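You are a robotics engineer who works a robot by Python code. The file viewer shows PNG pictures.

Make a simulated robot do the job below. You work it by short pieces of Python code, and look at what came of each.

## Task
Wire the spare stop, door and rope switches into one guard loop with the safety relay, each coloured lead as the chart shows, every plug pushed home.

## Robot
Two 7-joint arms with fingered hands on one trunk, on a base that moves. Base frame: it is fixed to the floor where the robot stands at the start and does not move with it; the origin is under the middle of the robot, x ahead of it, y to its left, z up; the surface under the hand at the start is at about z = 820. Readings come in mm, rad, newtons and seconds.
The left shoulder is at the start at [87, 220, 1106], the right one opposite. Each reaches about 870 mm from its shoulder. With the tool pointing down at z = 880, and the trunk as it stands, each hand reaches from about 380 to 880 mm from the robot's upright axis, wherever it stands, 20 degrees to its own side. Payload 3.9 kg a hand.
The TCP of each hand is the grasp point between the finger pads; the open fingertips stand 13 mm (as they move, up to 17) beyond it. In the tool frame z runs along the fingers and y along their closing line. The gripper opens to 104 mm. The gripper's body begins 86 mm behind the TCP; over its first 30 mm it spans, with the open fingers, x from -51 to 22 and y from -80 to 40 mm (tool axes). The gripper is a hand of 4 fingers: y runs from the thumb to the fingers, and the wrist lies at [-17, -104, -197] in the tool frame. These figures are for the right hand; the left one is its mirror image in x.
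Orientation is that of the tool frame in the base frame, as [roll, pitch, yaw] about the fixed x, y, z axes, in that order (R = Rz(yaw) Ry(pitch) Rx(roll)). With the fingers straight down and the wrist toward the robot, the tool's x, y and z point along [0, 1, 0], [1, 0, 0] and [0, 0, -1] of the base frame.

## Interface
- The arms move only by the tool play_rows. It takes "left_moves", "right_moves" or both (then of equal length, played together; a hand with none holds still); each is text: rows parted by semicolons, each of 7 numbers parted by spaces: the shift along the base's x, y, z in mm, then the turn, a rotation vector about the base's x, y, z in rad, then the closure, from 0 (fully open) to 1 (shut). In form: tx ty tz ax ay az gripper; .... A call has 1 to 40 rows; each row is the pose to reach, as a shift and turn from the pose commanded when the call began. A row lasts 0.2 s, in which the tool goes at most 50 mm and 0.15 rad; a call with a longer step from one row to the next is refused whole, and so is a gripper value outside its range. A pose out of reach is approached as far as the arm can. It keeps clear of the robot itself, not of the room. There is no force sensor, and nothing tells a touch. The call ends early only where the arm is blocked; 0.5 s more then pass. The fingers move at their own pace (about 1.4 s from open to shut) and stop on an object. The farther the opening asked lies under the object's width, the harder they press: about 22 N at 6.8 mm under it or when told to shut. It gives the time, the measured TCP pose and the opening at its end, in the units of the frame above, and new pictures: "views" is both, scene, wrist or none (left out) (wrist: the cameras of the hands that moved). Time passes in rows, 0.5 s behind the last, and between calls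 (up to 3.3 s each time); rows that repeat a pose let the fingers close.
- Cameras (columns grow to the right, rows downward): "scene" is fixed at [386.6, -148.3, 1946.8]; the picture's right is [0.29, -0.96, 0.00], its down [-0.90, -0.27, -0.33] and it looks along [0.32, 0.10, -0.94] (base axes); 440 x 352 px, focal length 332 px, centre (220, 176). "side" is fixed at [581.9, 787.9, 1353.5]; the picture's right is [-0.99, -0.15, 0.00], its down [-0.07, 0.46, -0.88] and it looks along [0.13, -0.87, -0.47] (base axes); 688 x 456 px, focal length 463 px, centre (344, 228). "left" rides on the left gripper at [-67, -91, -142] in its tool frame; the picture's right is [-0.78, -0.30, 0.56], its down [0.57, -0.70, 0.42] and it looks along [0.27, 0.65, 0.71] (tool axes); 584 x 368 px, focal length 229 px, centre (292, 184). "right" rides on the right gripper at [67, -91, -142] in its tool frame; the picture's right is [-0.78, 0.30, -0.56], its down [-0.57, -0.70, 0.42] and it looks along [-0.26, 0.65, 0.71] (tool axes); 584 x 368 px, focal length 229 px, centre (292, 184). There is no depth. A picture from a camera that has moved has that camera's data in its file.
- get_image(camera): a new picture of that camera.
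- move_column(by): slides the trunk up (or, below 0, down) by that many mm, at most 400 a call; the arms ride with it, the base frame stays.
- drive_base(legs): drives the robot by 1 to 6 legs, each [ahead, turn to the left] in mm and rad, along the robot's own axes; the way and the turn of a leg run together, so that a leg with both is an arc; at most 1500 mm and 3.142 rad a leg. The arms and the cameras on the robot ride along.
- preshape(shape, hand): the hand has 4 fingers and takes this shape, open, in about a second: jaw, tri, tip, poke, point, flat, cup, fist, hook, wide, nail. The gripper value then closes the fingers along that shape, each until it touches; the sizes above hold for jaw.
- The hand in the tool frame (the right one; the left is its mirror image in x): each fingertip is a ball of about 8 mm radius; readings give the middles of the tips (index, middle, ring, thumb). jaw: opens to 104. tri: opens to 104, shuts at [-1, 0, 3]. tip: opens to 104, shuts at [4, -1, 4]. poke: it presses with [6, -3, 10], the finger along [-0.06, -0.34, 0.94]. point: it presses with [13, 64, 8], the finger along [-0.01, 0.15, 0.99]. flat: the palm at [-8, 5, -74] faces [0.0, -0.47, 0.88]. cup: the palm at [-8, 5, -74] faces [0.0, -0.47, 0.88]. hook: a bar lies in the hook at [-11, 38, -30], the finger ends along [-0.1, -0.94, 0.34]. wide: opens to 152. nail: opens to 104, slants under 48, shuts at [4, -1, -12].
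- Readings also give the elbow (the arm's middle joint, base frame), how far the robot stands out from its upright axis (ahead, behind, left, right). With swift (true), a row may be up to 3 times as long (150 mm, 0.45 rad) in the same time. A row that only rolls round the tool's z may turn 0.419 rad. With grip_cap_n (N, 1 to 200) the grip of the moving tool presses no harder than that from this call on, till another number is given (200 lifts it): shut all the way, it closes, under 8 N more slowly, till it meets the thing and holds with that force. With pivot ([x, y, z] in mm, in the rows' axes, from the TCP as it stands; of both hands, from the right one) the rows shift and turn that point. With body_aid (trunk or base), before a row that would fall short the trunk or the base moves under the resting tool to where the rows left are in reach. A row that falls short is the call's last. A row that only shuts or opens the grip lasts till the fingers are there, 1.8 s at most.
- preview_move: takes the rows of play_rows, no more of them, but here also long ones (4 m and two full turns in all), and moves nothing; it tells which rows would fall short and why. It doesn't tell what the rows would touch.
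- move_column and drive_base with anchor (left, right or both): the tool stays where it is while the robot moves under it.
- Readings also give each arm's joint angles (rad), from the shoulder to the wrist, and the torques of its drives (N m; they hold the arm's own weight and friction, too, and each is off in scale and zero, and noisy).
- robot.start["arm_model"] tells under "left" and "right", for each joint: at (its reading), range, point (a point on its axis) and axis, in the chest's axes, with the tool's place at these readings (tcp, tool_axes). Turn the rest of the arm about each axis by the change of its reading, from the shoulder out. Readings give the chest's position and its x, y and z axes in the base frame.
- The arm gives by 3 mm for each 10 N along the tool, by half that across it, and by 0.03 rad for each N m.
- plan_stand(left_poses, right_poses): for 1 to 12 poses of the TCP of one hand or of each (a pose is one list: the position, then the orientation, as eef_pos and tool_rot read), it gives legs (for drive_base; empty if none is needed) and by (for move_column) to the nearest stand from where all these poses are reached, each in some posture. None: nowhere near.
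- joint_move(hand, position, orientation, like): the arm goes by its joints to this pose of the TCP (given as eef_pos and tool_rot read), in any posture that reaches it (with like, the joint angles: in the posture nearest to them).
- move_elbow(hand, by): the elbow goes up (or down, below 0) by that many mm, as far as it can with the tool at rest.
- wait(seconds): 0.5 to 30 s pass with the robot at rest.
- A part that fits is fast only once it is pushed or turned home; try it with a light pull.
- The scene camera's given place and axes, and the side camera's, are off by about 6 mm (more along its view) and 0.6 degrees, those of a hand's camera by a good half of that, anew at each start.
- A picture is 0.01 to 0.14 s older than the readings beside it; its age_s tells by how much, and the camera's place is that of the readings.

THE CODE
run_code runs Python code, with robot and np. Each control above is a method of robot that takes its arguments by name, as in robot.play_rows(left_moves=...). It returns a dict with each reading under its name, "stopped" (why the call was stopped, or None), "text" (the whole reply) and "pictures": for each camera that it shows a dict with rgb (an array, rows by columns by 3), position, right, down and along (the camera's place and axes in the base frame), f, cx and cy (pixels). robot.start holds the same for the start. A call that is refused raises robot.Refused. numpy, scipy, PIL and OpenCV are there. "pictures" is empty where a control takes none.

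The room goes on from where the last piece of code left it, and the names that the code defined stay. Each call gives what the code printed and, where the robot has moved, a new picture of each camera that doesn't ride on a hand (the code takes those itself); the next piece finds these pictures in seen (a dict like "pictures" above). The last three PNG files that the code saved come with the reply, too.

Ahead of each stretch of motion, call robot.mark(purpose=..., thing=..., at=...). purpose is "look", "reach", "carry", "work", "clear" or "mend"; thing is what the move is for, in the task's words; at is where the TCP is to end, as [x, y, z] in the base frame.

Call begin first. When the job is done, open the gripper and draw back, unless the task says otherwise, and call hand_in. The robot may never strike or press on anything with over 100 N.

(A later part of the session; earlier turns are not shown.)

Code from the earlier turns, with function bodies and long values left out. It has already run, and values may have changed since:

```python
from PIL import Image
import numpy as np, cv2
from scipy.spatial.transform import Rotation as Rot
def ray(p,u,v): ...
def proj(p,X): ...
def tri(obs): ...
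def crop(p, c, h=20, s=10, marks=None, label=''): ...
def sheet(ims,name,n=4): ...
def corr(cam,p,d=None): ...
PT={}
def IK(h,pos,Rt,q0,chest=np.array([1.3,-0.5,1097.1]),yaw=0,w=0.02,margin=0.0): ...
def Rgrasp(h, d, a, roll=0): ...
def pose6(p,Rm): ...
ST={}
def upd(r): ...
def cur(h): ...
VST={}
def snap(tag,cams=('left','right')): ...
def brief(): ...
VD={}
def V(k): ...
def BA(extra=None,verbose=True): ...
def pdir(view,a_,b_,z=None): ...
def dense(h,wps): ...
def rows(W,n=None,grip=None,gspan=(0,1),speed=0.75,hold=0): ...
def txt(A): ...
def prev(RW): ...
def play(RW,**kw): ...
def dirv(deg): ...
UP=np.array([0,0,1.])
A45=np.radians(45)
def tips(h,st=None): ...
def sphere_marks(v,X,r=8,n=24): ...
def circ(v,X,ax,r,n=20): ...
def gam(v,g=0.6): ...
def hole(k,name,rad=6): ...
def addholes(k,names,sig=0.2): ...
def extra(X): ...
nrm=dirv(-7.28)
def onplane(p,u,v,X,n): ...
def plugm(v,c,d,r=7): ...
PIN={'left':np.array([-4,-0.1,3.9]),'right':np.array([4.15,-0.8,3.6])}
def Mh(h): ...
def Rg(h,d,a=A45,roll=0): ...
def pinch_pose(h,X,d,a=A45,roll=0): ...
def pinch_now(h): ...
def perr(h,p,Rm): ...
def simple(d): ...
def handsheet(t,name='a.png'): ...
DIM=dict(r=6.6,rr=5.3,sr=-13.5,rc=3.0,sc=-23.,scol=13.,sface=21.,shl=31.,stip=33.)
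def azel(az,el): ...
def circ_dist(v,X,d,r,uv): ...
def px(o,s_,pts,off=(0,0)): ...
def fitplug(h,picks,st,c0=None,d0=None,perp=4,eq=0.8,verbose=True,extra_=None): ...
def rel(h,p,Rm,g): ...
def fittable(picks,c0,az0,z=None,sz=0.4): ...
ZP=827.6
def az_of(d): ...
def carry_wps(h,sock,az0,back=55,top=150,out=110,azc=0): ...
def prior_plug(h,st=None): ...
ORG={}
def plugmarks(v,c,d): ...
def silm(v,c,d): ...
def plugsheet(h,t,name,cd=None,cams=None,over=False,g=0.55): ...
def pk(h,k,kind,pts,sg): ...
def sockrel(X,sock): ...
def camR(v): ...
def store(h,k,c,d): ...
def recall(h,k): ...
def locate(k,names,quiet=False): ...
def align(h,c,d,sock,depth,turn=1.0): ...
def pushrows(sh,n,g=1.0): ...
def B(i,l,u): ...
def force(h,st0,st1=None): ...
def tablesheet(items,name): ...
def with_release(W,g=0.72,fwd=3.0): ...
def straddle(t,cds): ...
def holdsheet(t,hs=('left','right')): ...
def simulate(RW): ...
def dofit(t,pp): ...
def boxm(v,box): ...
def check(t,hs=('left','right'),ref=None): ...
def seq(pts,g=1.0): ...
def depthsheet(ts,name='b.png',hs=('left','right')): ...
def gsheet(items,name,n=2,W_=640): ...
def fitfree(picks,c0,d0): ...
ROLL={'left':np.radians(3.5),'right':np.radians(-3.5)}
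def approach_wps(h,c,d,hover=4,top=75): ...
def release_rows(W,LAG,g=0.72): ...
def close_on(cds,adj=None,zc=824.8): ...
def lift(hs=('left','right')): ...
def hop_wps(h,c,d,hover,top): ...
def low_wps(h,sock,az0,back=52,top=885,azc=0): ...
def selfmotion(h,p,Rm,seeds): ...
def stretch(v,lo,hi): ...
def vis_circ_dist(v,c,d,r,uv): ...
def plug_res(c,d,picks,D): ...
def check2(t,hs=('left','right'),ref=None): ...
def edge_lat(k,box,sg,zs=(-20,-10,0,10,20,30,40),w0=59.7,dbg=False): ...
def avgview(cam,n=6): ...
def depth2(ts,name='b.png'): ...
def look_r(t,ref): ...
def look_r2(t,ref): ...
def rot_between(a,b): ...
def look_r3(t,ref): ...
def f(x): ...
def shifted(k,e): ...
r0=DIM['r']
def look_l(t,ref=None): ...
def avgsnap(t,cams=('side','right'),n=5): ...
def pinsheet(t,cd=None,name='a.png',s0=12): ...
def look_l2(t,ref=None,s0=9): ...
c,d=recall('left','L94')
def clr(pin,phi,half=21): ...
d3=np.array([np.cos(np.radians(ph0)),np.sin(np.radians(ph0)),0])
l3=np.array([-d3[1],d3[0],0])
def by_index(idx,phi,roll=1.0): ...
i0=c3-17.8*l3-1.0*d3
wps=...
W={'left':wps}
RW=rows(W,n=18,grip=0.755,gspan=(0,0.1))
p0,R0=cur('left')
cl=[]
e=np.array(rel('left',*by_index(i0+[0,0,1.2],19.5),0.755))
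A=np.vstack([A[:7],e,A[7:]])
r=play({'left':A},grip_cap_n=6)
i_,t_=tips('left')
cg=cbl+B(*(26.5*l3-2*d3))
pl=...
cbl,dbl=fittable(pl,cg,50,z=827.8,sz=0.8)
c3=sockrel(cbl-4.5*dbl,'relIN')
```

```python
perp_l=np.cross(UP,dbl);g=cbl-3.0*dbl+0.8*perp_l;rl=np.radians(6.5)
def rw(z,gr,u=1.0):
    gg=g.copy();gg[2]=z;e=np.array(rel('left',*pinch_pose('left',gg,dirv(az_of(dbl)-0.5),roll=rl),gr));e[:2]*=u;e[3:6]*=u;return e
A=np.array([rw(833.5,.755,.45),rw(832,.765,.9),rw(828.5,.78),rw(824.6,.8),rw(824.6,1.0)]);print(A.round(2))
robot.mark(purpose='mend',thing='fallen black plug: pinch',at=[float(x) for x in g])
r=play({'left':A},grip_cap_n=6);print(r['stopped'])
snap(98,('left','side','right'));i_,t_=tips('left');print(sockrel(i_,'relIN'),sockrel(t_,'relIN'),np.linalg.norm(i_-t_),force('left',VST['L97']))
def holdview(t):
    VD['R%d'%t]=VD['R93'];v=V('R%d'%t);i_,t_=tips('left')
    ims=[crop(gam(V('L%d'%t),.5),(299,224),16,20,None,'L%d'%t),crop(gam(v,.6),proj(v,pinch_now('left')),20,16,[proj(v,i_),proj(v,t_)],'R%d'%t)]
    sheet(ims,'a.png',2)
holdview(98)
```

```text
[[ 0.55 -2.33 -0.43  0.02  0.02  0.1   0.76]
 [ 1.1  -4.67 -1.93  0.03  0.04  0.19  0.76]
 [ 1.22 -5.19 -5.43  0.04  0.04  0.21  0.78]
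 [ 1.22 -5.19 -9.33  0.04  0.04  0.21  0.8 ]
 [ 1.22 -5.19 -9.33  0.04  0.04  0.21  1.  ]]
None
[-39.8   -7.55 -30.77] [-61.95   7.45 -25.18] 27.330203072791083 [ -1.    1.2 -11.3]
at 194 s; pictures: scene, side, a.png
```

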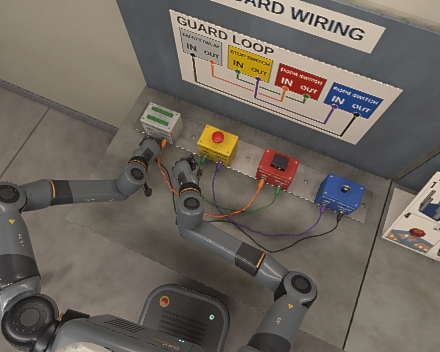

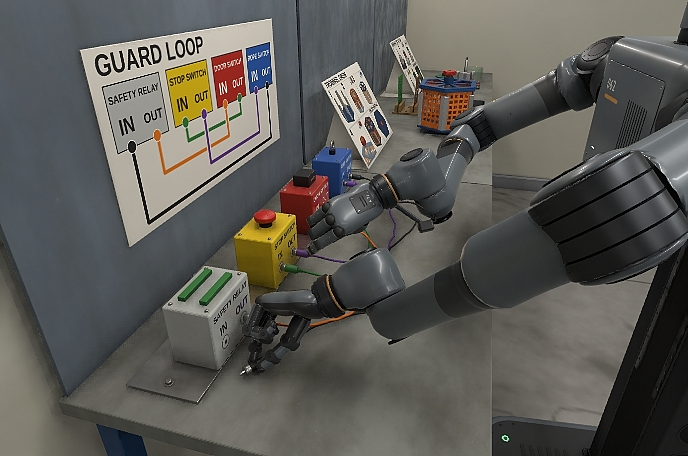

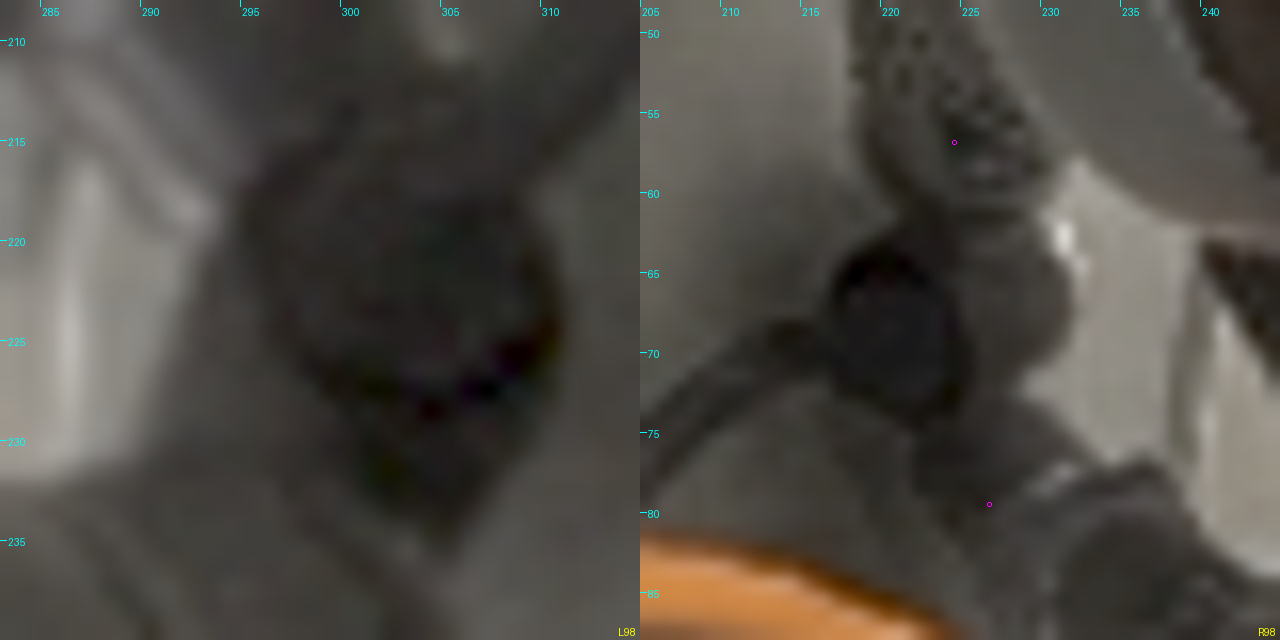

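```python
m=(i_+t_)/2;g=cbl-3.5*dbl+perp_l*((m-cbl)@perp_l);print((m-cbl)@perp_l,(m-cbl)@dbl)
rl=np.radians(0.0)
e1=rw(831,.78);e2=rw(825.5,.8);e1[2]+=4.5;e2[2]+=4.5   # the commanded pose is about 4.5 mm under the measured one now
A=np.array([[0,0,3,0,0,0,1],[0,0,3,0,0,0,.78],e1,e2,np.r_[e2[:6],1]]);print(A.round(2))
robot.mark(purpose='mend',thing='fallen black plug: pinch anew',at=[float(x) for x in g])
r=play({'left':A},grip_cap_n=6);print(r['stopped'])
snap(99,('left','side','right'));i_,t_=tips('left');print(sockrel(i_,'relIN'),sockrel(t_,'relIN'),np.linalg.norm(i_-t_),force('left',VST['L97']))
holdview(99)
```

```text
-2.901243334869252 -1.6316044598148998
[[ 0.    0.    3.    0.    0.    0.    1.  ]
 [ 0.    0.    3.    0.    0.    0.    0.78]
 [-0.05 -1.36  4.27 -0.06 -0.07 -0.    0.78]
 [-0.05 -1.36 -1.23 -0.06 -0.07 -0.    0.8 ]
 [-0.05 -1.36 -1.23 -0.06 -0.07 -0.    1.  ]]
None
[-35.94 -12.06 -29.49] [-62.03   2.39 -28.84] 29.832197371296655 [-0.5 -0.2 -7.8]
at 196 s; pictures: scene, side, a.png
```

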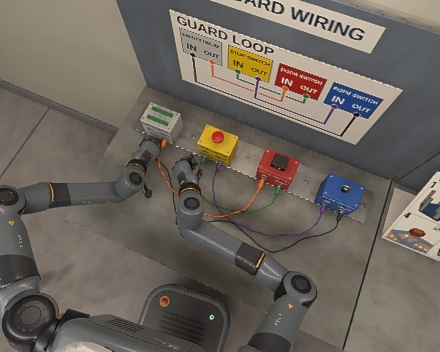

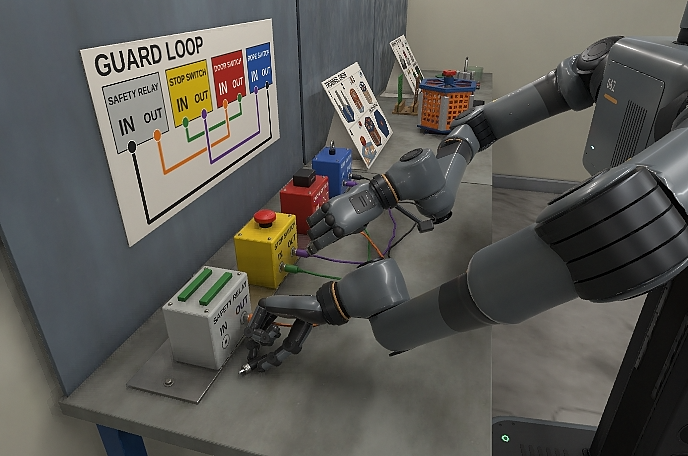

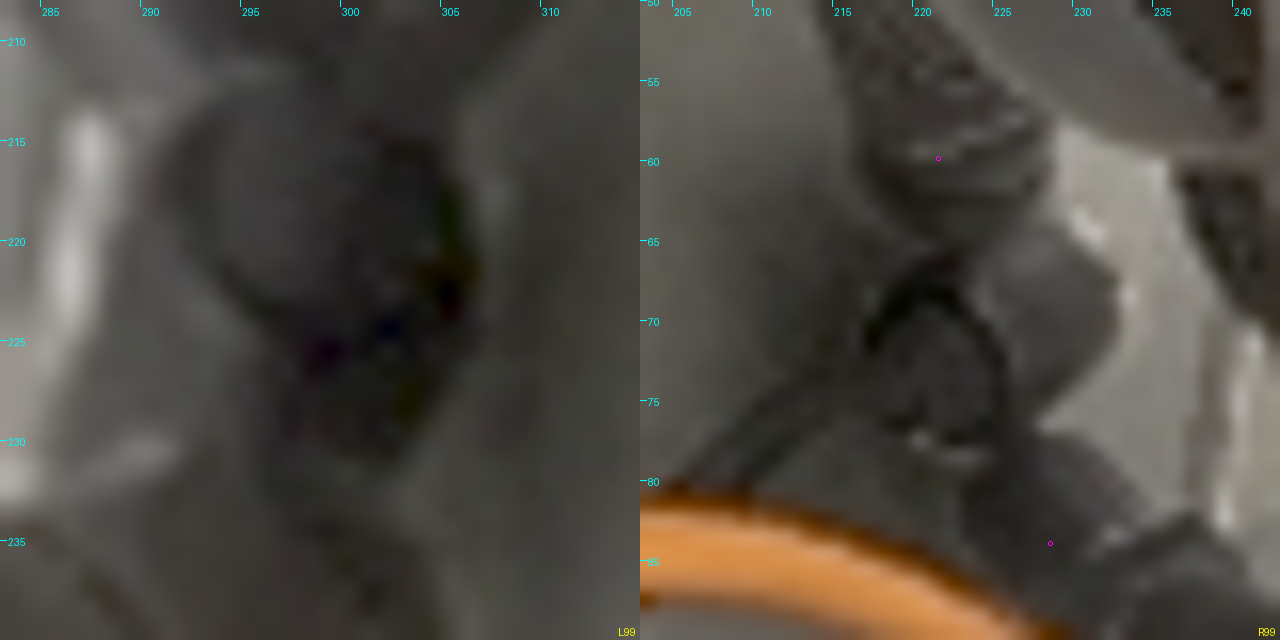

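```python
import inspect
robot.mark(purpose='carry',thing='black lead, left plug',at=[float(x) for x in PT['relIN']-48*nrm])
r=play({'left':seq([(0,0,3),(-1.5,1,6.5),(-4,2.5,10)])},grip_cap_n=7)
print(r['stopped'])
snap(100,('left','side','right'));avgsnap(100,n=2)
i_,t_=tips('left');print(sockrel(i_,'relIN'),sockrel(t_,'relIN'),np.linalg.norm(i_-t_))
holdview(100)
```

```text
None
[-43.72  -6.58 -25.68] [-68.71   7.84 -25.38] 28.858447636697274
at 197 s; pictures: scene, side, a.png
```

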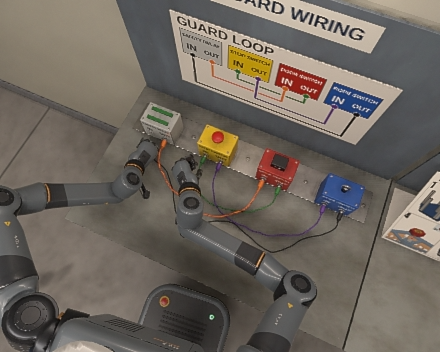

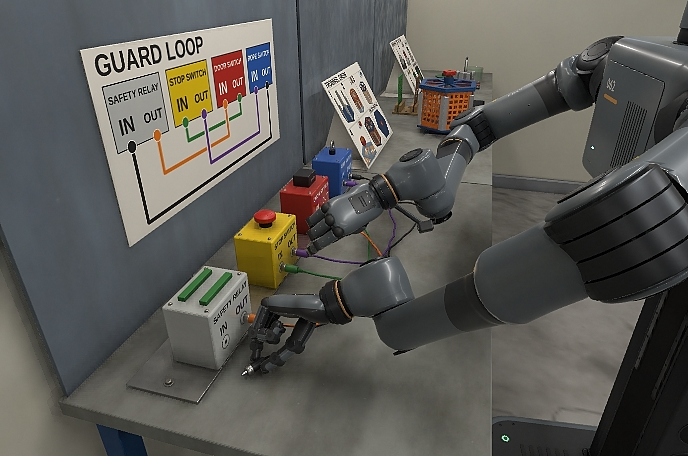

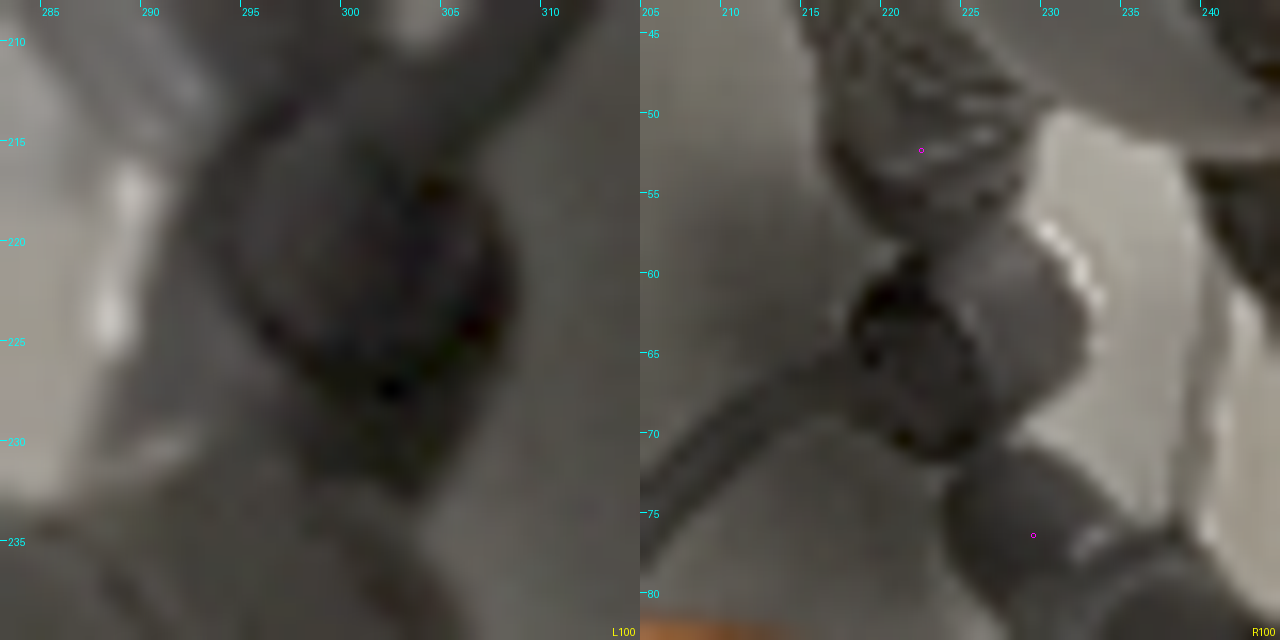

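```python
r=play({'left':seq([(0,0,0.5),(0,0,1)])},grip_cap_n=13)
r=play({'left':seq([(0,0,0.5),(0,0,1)])},grip_cap_n=200)
print(r['stopped'])
snap(101,('left','side','right'));avgsnap(101,n=2)
i_,t_=tips('left');print(sockrel(i_,'relIN'),sockrel(t_,'relIN'),np.linalg.norm(i_-t_))
holdview(101)
```

```text
None
[-45.23  -5.54 -24.48] [-67.26   8.35 -21.71] 26.18606499648235
at 199 s; pictures: scene, side, a.png
```

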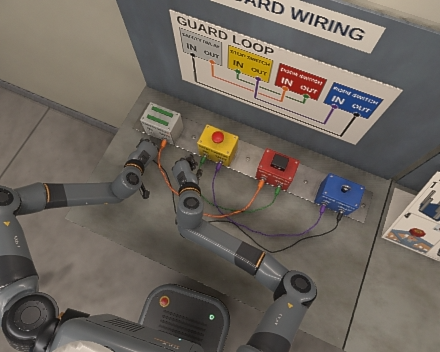

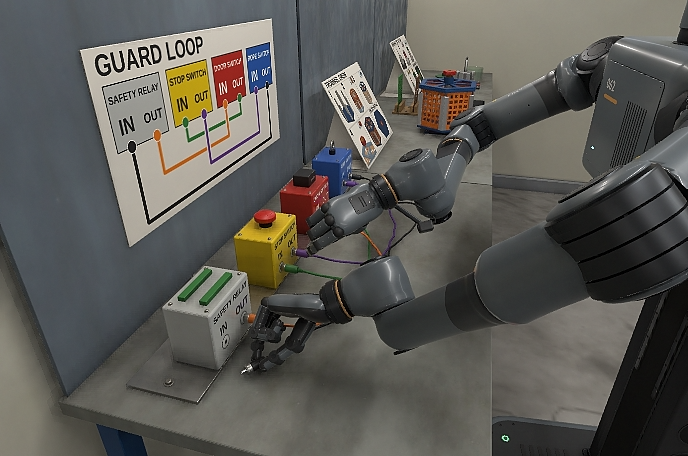

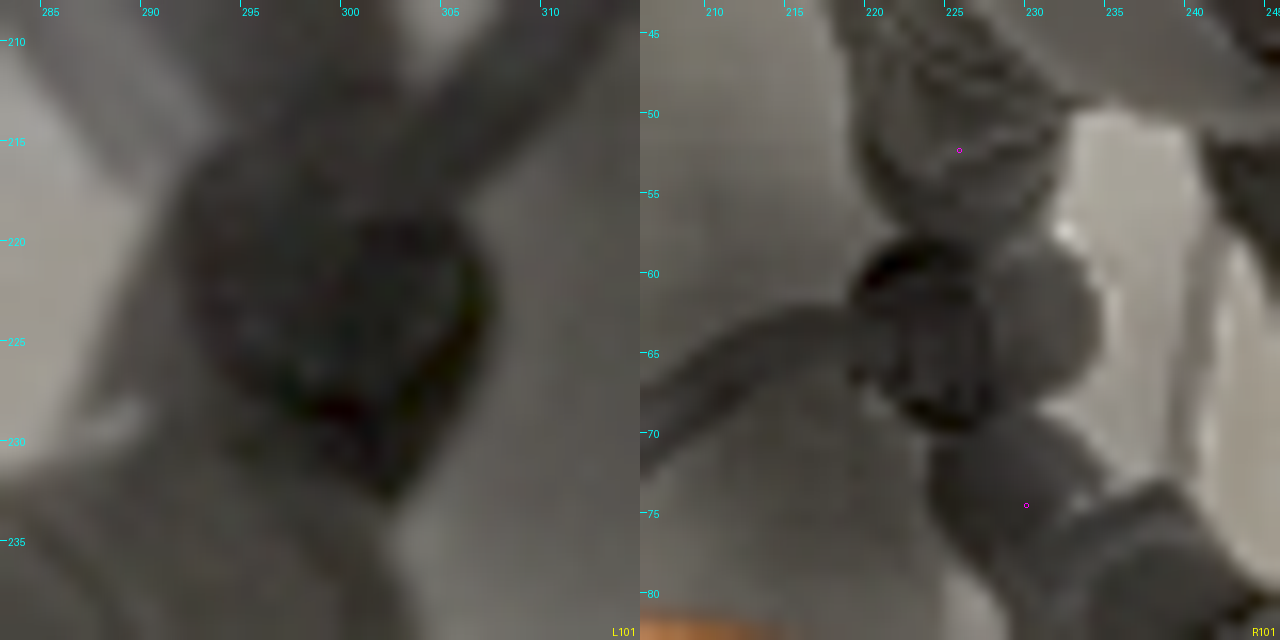

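```python
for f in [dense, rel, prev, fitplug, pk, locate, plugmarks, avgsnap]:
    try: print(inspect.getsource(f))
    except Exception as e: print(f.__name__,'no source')
c,d=prior_plug('left');print(sockrel(pinch_now('left'),'relIN'),azel(d))
W={'left':[pinch_pose('left',PT['relIN']+B(-55,2,-8),dirv(24)),pinch_pose('left',PT['relIN']+B(-46,0,2),dirv(-5.5))]}
RW=rows(W,n=13);print(RW['left'].round(2));print(prev(RW))
```

```text
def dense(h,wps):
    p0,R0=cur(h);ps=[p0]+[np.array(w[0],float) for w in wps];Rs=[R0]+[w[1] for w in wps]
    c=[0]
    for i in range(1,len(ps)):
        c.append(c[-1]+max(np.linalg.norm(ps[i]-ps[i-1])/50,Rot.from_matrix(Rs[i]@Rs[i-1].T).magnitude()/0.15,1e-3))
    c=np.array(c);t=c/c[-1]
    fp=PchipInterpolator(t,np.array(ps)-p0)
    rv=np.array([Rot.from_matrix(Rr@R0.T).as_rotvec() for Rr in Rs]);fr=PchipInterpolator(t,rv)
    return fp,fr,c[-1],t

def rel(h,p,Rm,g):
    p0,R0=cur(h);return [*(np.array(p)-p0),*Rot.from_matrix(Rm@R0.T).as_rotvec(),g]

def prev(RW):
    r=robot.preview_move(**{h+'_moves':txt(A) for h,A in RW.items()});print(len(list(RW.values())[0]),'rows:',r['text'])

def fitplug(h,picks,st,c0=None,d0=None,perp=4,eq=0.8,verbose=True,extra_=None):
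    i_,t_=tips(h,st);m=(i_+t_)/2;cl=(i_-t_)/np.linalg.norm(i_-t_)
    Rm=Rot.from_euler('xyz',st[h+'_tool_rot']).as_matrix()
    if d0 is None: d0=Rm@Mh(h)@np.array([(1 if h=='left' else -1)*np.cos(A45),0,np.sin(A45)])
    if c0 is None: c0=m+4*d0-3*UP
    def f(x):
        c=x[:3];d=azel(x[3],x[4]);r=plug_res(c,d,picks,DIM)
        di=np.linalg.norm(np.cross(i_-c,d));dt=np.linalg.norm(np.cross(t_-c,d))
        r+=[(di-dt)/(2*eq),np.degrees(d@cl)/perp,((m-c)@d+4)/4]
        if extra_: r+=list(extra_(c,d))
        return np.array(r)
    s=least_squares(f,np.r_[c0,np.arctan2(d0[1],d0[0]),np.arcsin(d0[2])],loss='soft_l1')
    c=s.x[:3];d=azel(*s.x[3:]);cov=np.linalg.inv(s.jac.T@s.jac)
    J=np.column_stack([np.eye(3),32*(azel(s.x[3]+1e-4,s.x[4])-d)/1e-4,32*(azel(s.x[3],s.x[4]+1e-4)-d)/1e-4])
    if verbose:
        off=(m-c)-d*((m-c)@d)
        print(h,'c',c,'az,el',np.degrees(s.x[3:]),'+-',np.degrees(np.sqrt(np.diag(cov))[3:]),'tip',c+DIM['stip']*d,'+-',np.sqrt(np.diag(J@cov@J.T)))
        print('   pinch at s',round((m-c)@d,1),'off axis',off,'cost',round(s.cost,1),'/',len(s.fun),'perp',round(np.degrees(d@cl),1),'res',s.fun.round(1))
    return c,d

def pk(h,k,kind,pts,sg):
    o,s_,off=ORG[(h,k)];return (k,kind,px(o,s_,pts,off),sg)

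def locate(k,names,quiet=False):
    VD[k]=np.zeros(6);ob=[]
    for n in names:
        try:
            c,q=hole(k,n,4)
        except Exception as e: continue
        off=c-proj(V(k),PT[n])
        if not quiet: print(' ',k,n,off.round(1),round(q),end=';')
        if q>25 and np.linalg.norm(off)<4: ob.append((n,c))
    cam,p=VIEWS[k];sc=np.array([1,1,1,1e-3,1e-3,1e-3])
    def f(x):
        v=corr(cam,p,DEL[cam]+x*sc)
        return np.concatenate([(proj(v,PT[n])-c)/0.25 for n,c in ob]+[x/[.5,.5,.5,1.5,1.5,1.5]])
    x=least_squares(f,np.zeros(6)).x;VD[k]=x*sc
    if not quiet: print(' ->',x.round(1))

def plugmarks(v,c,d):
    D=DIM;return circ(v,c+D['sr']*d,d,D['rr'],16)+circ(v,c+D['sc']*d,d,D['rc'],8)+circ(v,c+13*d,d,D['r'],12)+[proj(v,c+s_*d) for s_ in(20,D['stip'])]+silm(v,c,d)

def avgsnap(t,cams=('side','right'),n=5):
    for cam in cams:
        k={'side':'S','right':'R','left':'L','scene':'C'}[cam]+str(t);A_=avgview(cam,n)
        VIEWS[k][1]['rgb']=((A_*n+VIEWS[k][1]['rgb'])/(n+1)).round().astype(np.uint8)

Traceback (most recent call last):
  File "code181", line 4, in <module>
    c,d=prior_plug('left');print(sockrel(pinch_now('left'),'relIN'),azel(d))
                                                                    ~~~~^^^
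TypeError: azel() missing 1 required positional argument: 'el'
at 199 s; pictures: none, as the robot has not moved
```

```python
c,d=prior_plug('left');print(sockrel(pinch_now('left'),'relIN'),np.degrees(np.arctan2(d[1],d[0])),np.degrees(np.arcsin(d[2])))
W={'left':[pinch_pose('left',PT['relIN']+B(-55,2,-8),dirv(24)),pinch_pose('left',PT['relIN']+B(-46,0,2),dirv(-5.5))]}
RW=rows(W,n=13);print(RW['left'].round(2));prev(RW)
```

```text
[-57.87   1.47 -25.28] 51.76457437280358 -0.293079457651873
[[ 0.03  0.05  0.75 -0.   -0.   -0.02  1.  ]
 [ 0.17  0.18  2.94 -0.   -0.   -0.07  1.  ]
 [ 0.56  0.34  6.43 -0.   -0.   -0.15  1.  ]
 [ 1.22  0.44 10.14 -0.   -0.01 -0.25  1.  ]
 [ 2.03  0.48 13.47 -0.   -0.01 -0.35  1.  ]
 [ 2.95  0.49 16.37 -0.   -0.01 -0.45  1.  ]
 [ 4.    0.43 18.86 -0.   -0.01 -0.55  1.  ]
 [ 5.39  0.1  21.17 -0.01 -0.01 -0.65  1.  ]
 [ 7.09 -0.45 23.26 -0.01 -0.01 -0.75  1.  ]
 [ 9.05 -1.17 25.08 -0.01 -0.01 -0.84  1.  ]
 [10.93 -1.91 26.41 -0.01 -0.01 -0.93  1.  ]
 [12.12 -2.39 27.07 -0.01 -0.01 -0.98  1.  ]
 [12.52 -2.55 27.27 -0.01 -0.01 -1.    1.  ]]
13 rows: every row is in reach
left fingertips at the last pose, as now bent (base frame): [[797.0, 260.0, 862.0], [767.0, 286.0, 914.0], [775.0, 293.0, 932.0], [801.0, 285.0, 865.0]]
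at 199 s; pictures: scene, side
```

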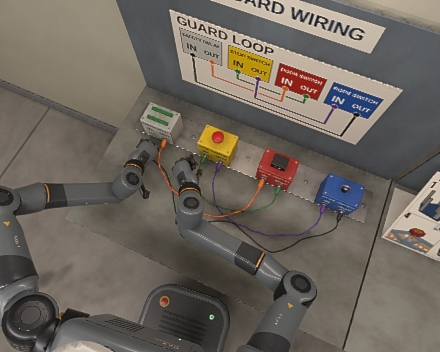

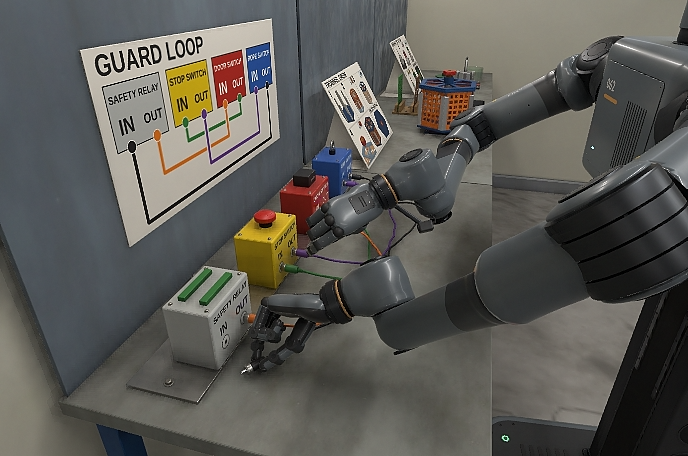

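```python
robot.mark(purpose='carry',thing='black lead, left plug',at=[float(x) for x in W['left'][-1][0]])
r=play(RW);print(r['stopped'])
snap(102,('left','side','right'));avgsnap(102,n=5)
i_,t_=tips('left');print(sockrel(i_,'relIN'),sockrel(t_,'relIN'),np.linalg.norm(i_-t_))
VD['R102']=VD['R93']
print(proj(V('R102'),PT['relIN']));locate('R102',['relIN']);print(proj(V('R102'),PT['relIN']))
c,d=prior_plug('left')
pinsheet(102,None,'a.png',s0=16)
ORG[('p','L102')]=((299-16,224-16),24,(0,0))
sheet([crop(gam(V('L102'),.5),(299,224),16,24,None,'L102')],'b.png',1)
```

```text
None
[-47.65 -10.55   0.86] [-46.27   7.83   5.37] 18.96971270209436
[258.68  93.85]
  R102 relIN [-0.2 -0.4] 53; -> [ 0.1  0.2  0.1 -0.8  0.4  0. ]
[258.99  92.98]
at 203 s; pictures: scene, side, a.png, b.png
```

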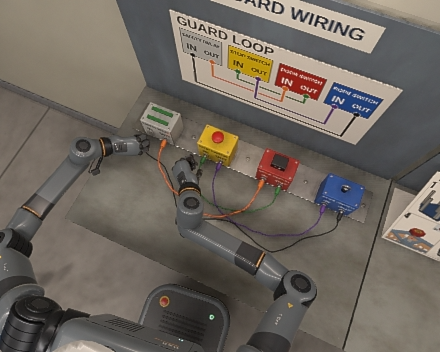

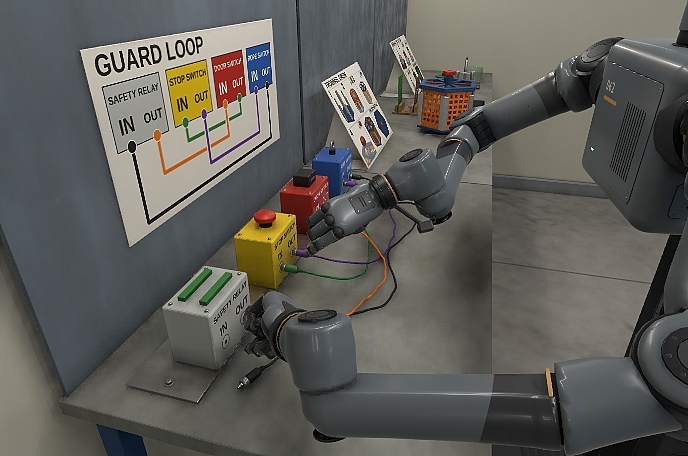

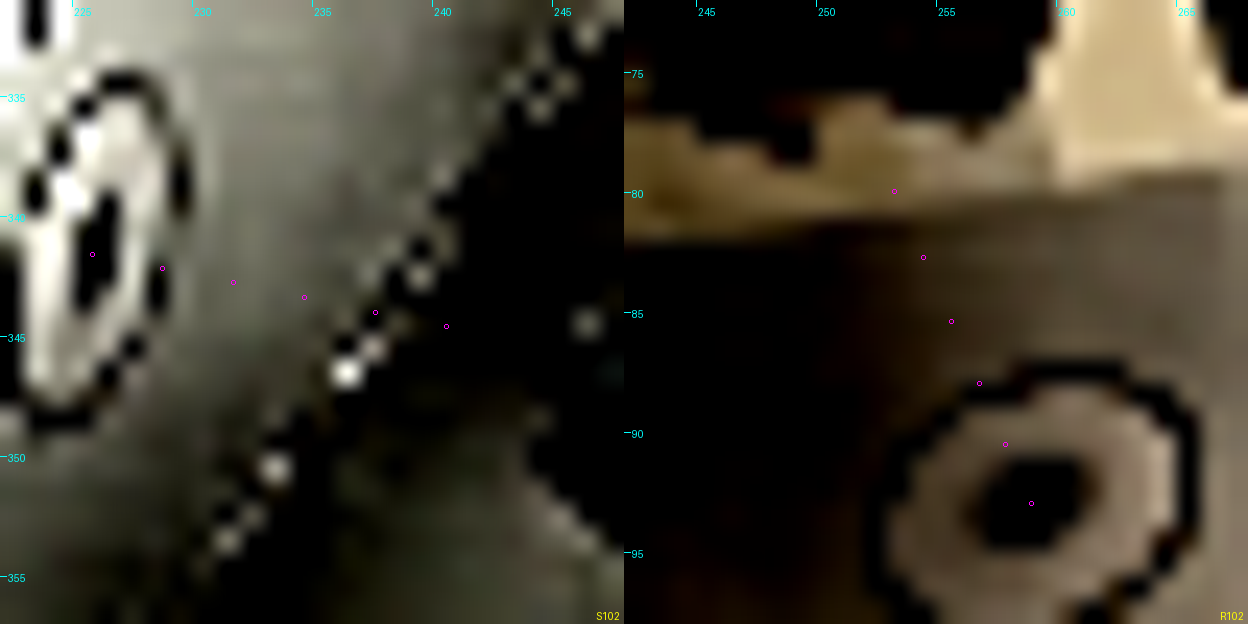

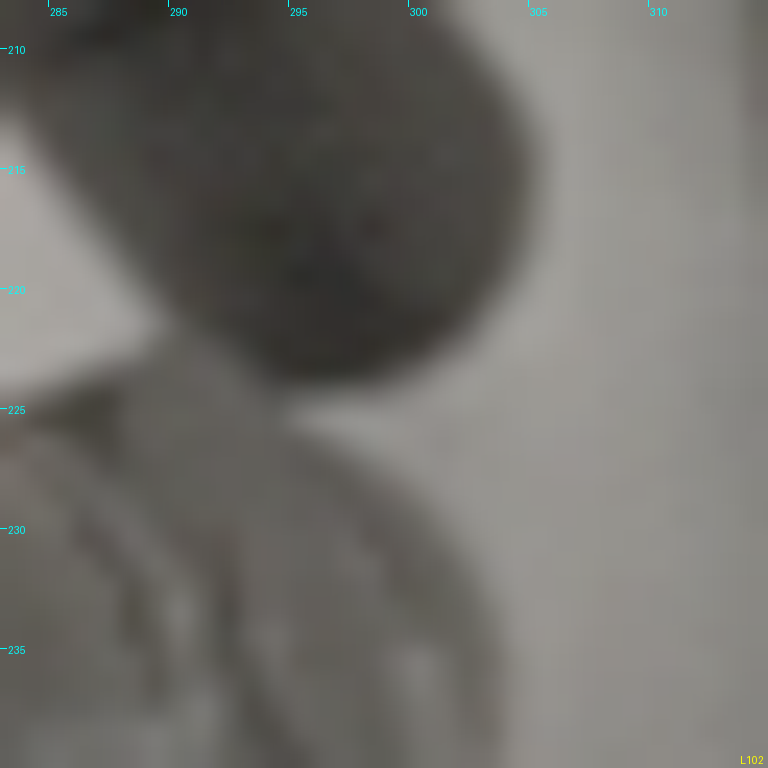

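```python
vS=V('S102');vR=V('R102');vL=V('L102')
Image.fromarray(np.vstack([cv2.resize(gam(vL,.6)['rgb'],None,fx=2,fy=2,interpolation=cv2.INTER_CUBIC),cv2.resize(gam(vR,.6)['rgb'],None,fx=2,fy=2,interpolation=cv2.INTER_CUBIC)])).save('a.png')
```

```text
at 203 s; pictures: a.png
```

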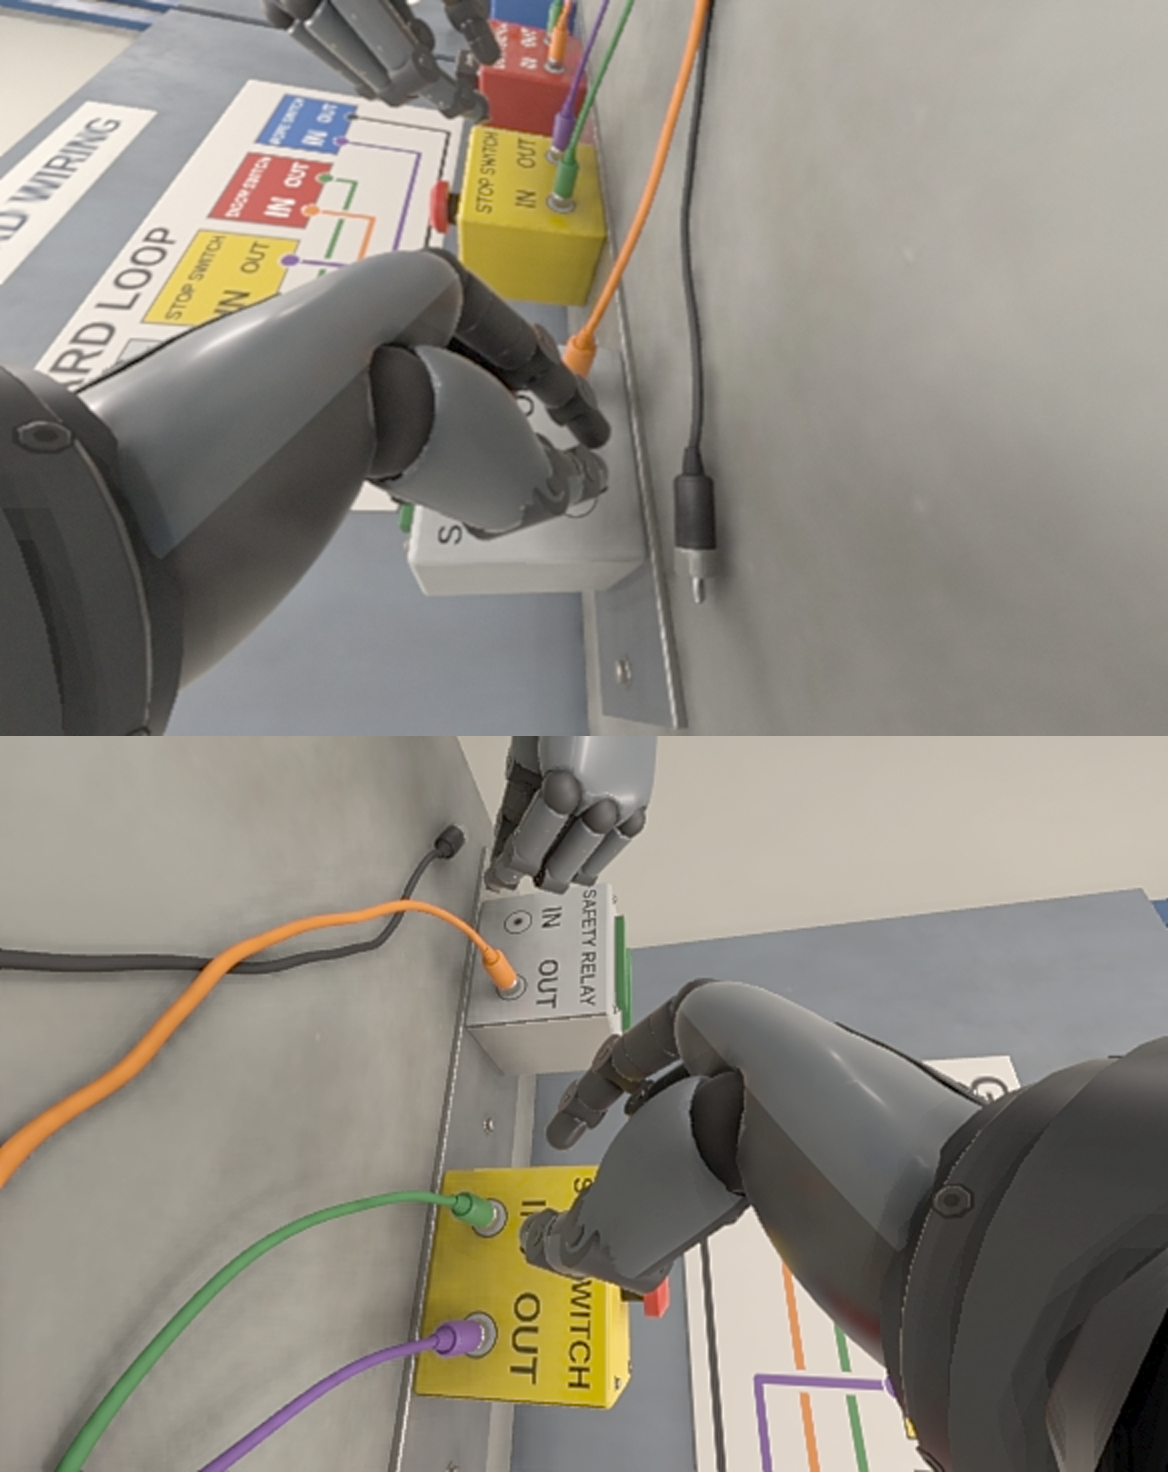

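```python
o,w=ray(V('L102'),347.5,256);c0=o+w*(ZP-o[2])/w[2]
o,w=ray(V('L102'),350,300);t0_=o+w*(ZP-o[2])/w[2]
print(sockrel(c0,'relIN'),np.degrees(np.arctan2(*(t0_-c0)[1::-1])),np.linalg.norm(t0_-c0))
d0=(t0_-c0)/np.linalg.norm(t0_-c0)
gsheet([('b','L102',c0+5*d0,40,None),('b','S102',c0+5*d0,20,None),('b','R102',c0,16,None)],'a.png',2)
```

```text
[-54.58  26.06 -31.79] 63.88777001592348 28.626724262416253
at 203 s; pictures: a.png
```

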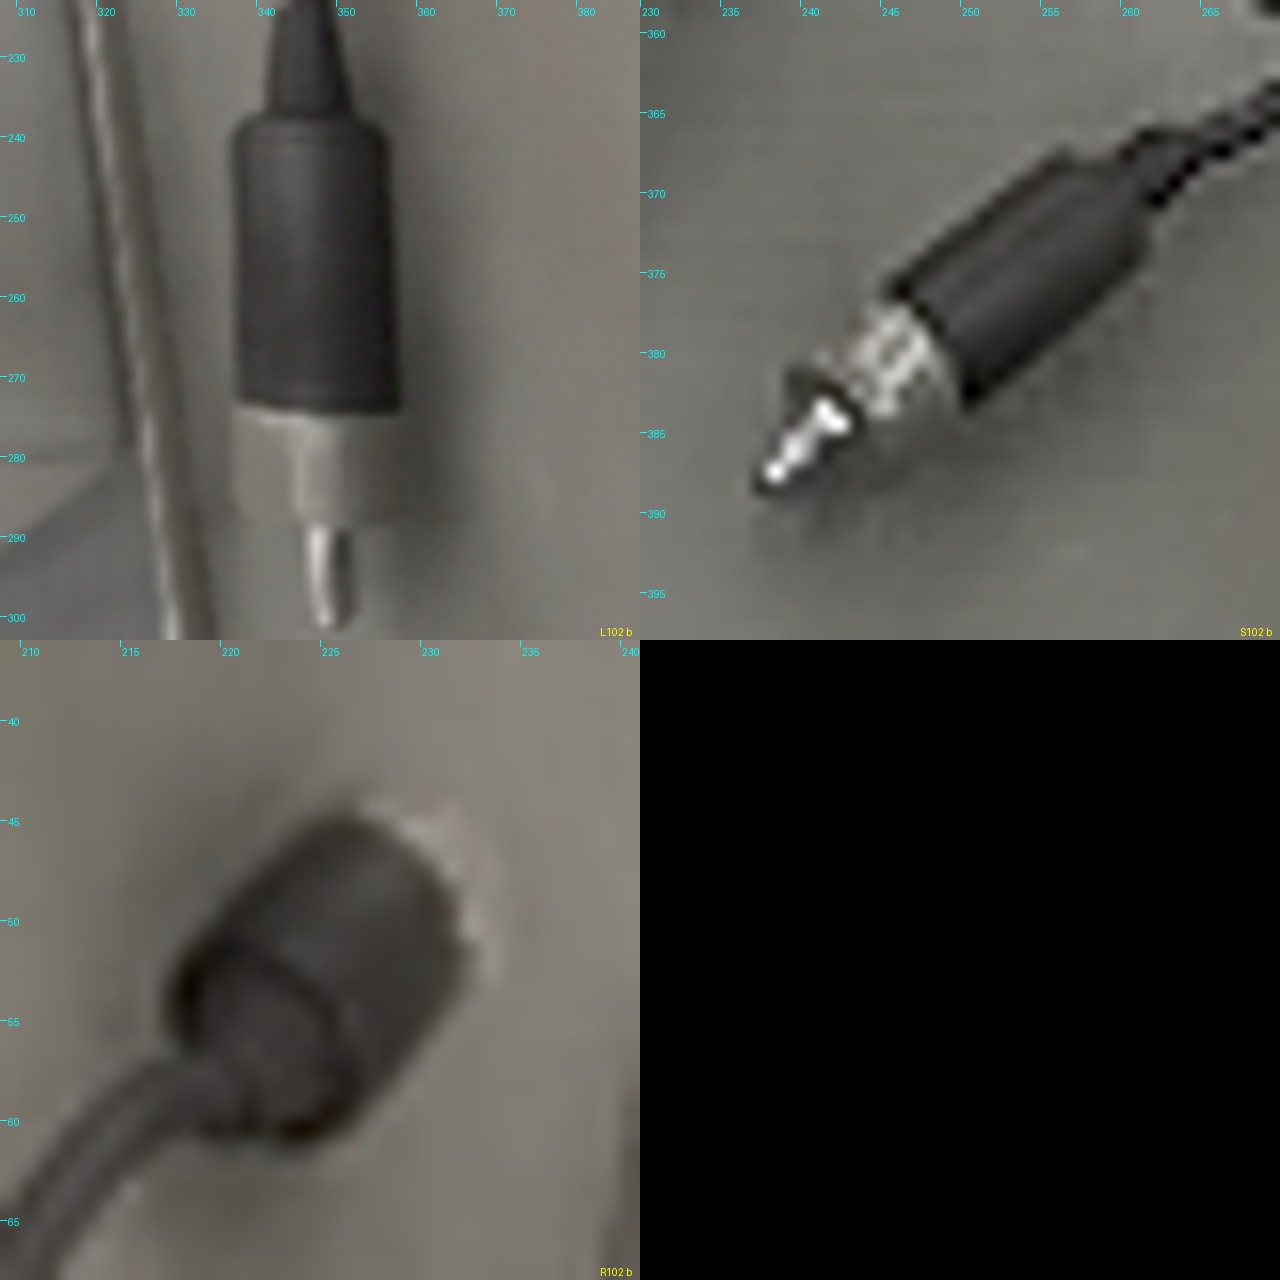

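```python
DIM['r']=6.9
picks=[pk('b','L102','sil',[(233,160),(236,300),(238,390),(390,160),(396,290),(401,395)],.5),pk('b','L102','col',[(260,408),(320,414),(380,414)],.6),pk('b','L102','stip',[(333,630)],1.),
pk('b','S102','sil',[(920,262),(1000,194),(1050,155),(1000,388),(1080,326),(1140,272)],.4),pk('b','S102','col',[(920,305),(950,345)],.5),pk('b','S102','stip',[(757,492)],.6),
pk('b','R102','sil',[(230,900),(290,845),(390,1095),(450,1015)],.5)]
cB,dB=fittable(picks,c0,64)
print(sockrel(cB,'relIN'),sockrel(cB+31.6*dB,'relIN'))
gsheet([('b','L102',c0+5*d0,40,(cB,dB)),('b','S102',c0+5*d0,20,(cB,dB)),('b','R102',c0,16,(cB,dB))],'a.png',2)
DIM['r']=r0
print(ZP, PIN, A45)
print({k:v for k,v in ST.items() if 'left' in k or 'chest' in k})
```

```text
c [792.92 299.64 827.64] az 61.8 cost 3.9 [-0.1  0.2  0.4  0.3  0.2  0.1  0.3  0.3  0.4 -0.5  0.4 -0.3  0.1 -0.   0.1  0.6  0.1 -1.9 -1.3 -0.1 -0.2 -0.2 -0.8  1.2  1.   0.1]
[-54.78  24.68 -31.75] [-43.48  54.2  -31.75]
827.6 {'left': array([-4. , -0.1,  3.9]), 'right': array([ 4.15, -0.8 ,  3.6 ])} 0.7853981633974483
{'left_eef_pos': [797.9, 275.3, 866.7], 'left_tool_rot': [2.849, -0.743, 0.269], 'left_finger_gap': 2.1, 'left_shape': 'tip', 'left_fingertips': [[-8.3, 9.7, 4.1], [10.6, -4.5, -46.7], [30.1, -7.6, -55.2], [0.9, -6.7, 1.6]], 'left_joint angles': [0.41, 0.976, -0.571, 1.234, -0.862, 0.693, 0.852], 'left_joint torques': [14.75, 11.13, 6.88, 4.98, 0.81, -0.27, 0.1], 'left_elbow': [328.0, 440.3, 1044.2], 'trunk travel left (down, up)': [-640.0, 300.0], 'chest position': [129.7, -0.1, 1187.2], 'chest axes': [[1.0, -0.005, -0.0001], [0.005, 1.0, -0.0001], [0.0001, 0.0001, 1.0]], "left joints allow a turn about the tool's z of": [4.189, -2.269]}
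at 203 s; pictures: a.png
```

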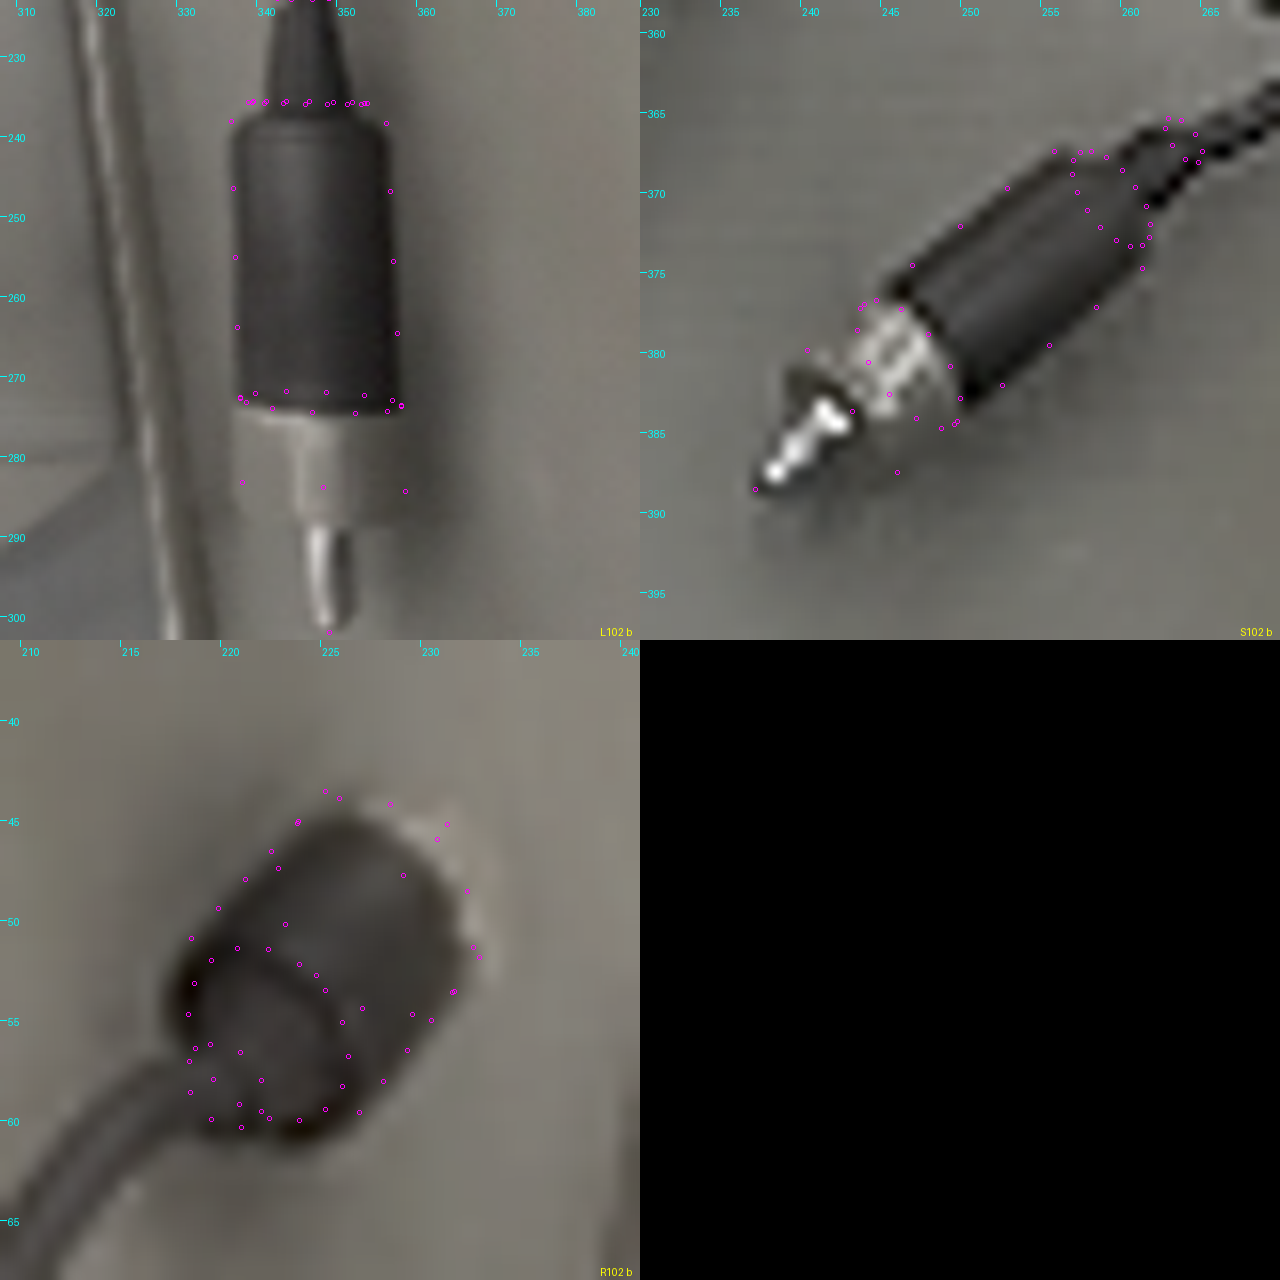

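```python
for uv in[(319,225),(326,280),(329.5,300)]:
    for z in (821,825):
        o,w=ray(V('L102'),*uv);print(uv,z,sockrel(o+w*(z-o[2])/w[2],'relIN').round(1))
g=cB-3.5*dB;gr=sockrel(g,'relIN');gr[2]=-29.5
print(gr,'clr new',clr(gr,69),'clr last',clr((-49,-5,-29),59))
azB=np.degrees(np.arctan2(dB[1],dB[0]))
g[2]=838
W={'left':[pinch_pose('left',PT['relIN']+B(-55,14,6),dirv(30)),pinch_pose('left',g+8*UP,dirv(azB-4)),pinch_pose('left',g,dB)]}
RW=rows(W,grip=0.72,gspan=(0,.6));print(RW['left'].round(2));prev(RW);simulate(RW)
print(ST['right_eef_pos'],ST['right_elbow'])
```

```text
(319, 225) 821 [ 13.6 -29.1 -38.4]
(319, 225) 825 [  2.6 -24.  -34.4]
(326, 280) 821 [ 14.9  27.5 -38.4]
(326, 280) 825 [  3.9  29.8 -34.4]
(329.5, 300) 821 [ 12.8  45.1 -38.4]
(329.5, 300) 825 [  1.9  46.5 -34.4]
[-56.03  21.41 -29.5 ] clr new 19.189225161851237 clr last -1.7931325286165167
[[ -0.3    0.5    0.34  -0.     0.     0.02   0.97]
 [ -1.19   1.99   1.26  -0.     0.     0.07   0.93]
 [ -2.61   4.38   2.44  -0.     0.     0.16   0.9 ]
 [ -4.18   7.15   3.39  -0.     0.     0.26   0.87]
 [ -5.49   9.72   3.91  -0.     0.     0.37   0.83]
 [ -6.46  12.07   4.12  -0.     0.     0.48   0.8 ]
 [ -7.02  14.19   4.17  -0.     0.     0.58   0.77]
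 [ -7.22  16.21   3.55  -0.     0.     0.69   0.73]
 [ -7.34  18.32   0.83  -0.     0.     0.8    0.72]
 [ -7.44  20.2   -3.71  -0.     0.     0.91   0.72]
 [ -7.51  21.49  -9.65  -0.     0.     1.01   0.72]
 [ -7.57  21.87 -15.24  -0.     0.     1.1    0.72]
 [ -7.6   21.84 -20.99  -0.     0.     1.15   0.72]
 [ -7.61  21.8  -23.23  -0.     0.     1.17   0.72]]
14 rows: every row is in reach
left fingertips at the last pose, as now bent (base frame): [[800.0, 291.0, 838.0], [771.0, 278.0, 884.0], [767.0, 288.0, 902.0], [787.0, 301.0, 842.0]]
left elbow min z 1042.0 at [ 325.  444. 1042.] end [ 390.  439. 1113.] q end [ 0.86  1.1  -1.46  1.69 -0.12 -1.04  1.15] err 0.0
[741.3, 60.7, 924.0] [442.9, -320.0, 1039.4]
at 203 s; pictures: scene, side
```

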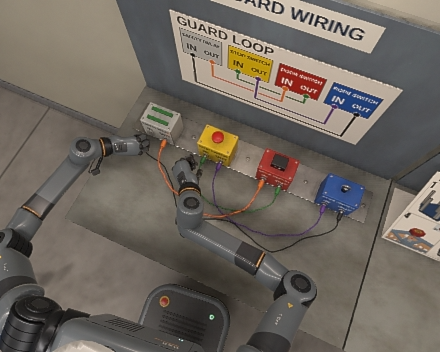

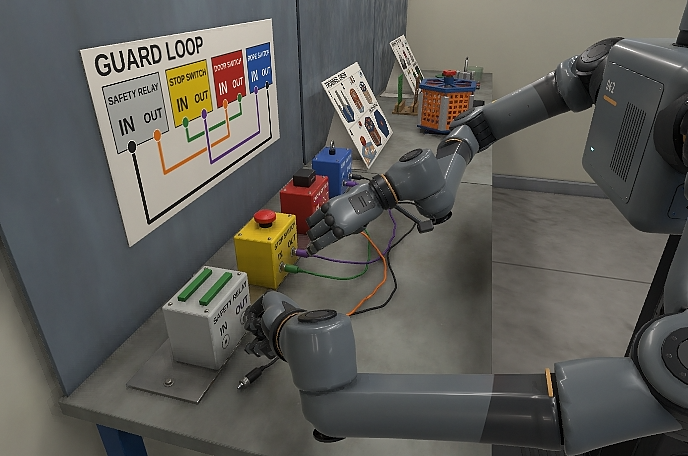

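```python
robot.mark(purpose='mend',thing='black lead, left plug',at=[float(x) for x in W['left'][-1][0]])
r=play(RW,grip_cap_n=7);print(r['stopped'])
snap(103,('left','side','right'));avgsnap(103,n=2);VD['R103']=VD['R102']
i_,t_=tips('left');print(sockrel(i_,'relIN'),sockrel(t_,'relIN'),np.linalg.norm(i_-t_),sockrel(pinch_now('left'),'relIN'))
DIM['r']=6.9
gsheet([('b','L103',cB+3*dB,20,(cB,dB)),('b','R103',cB,20,(cB,dB))],'a.png',2)
DIM['r']=r0
```

```text
None
[-33.18  12.66 -18.97] [-76.33  28.01 -22.43] 45.935389407296924 [-54.12  20.73 -21.06]
at 206 s; pictures: scene, side, a.png
```

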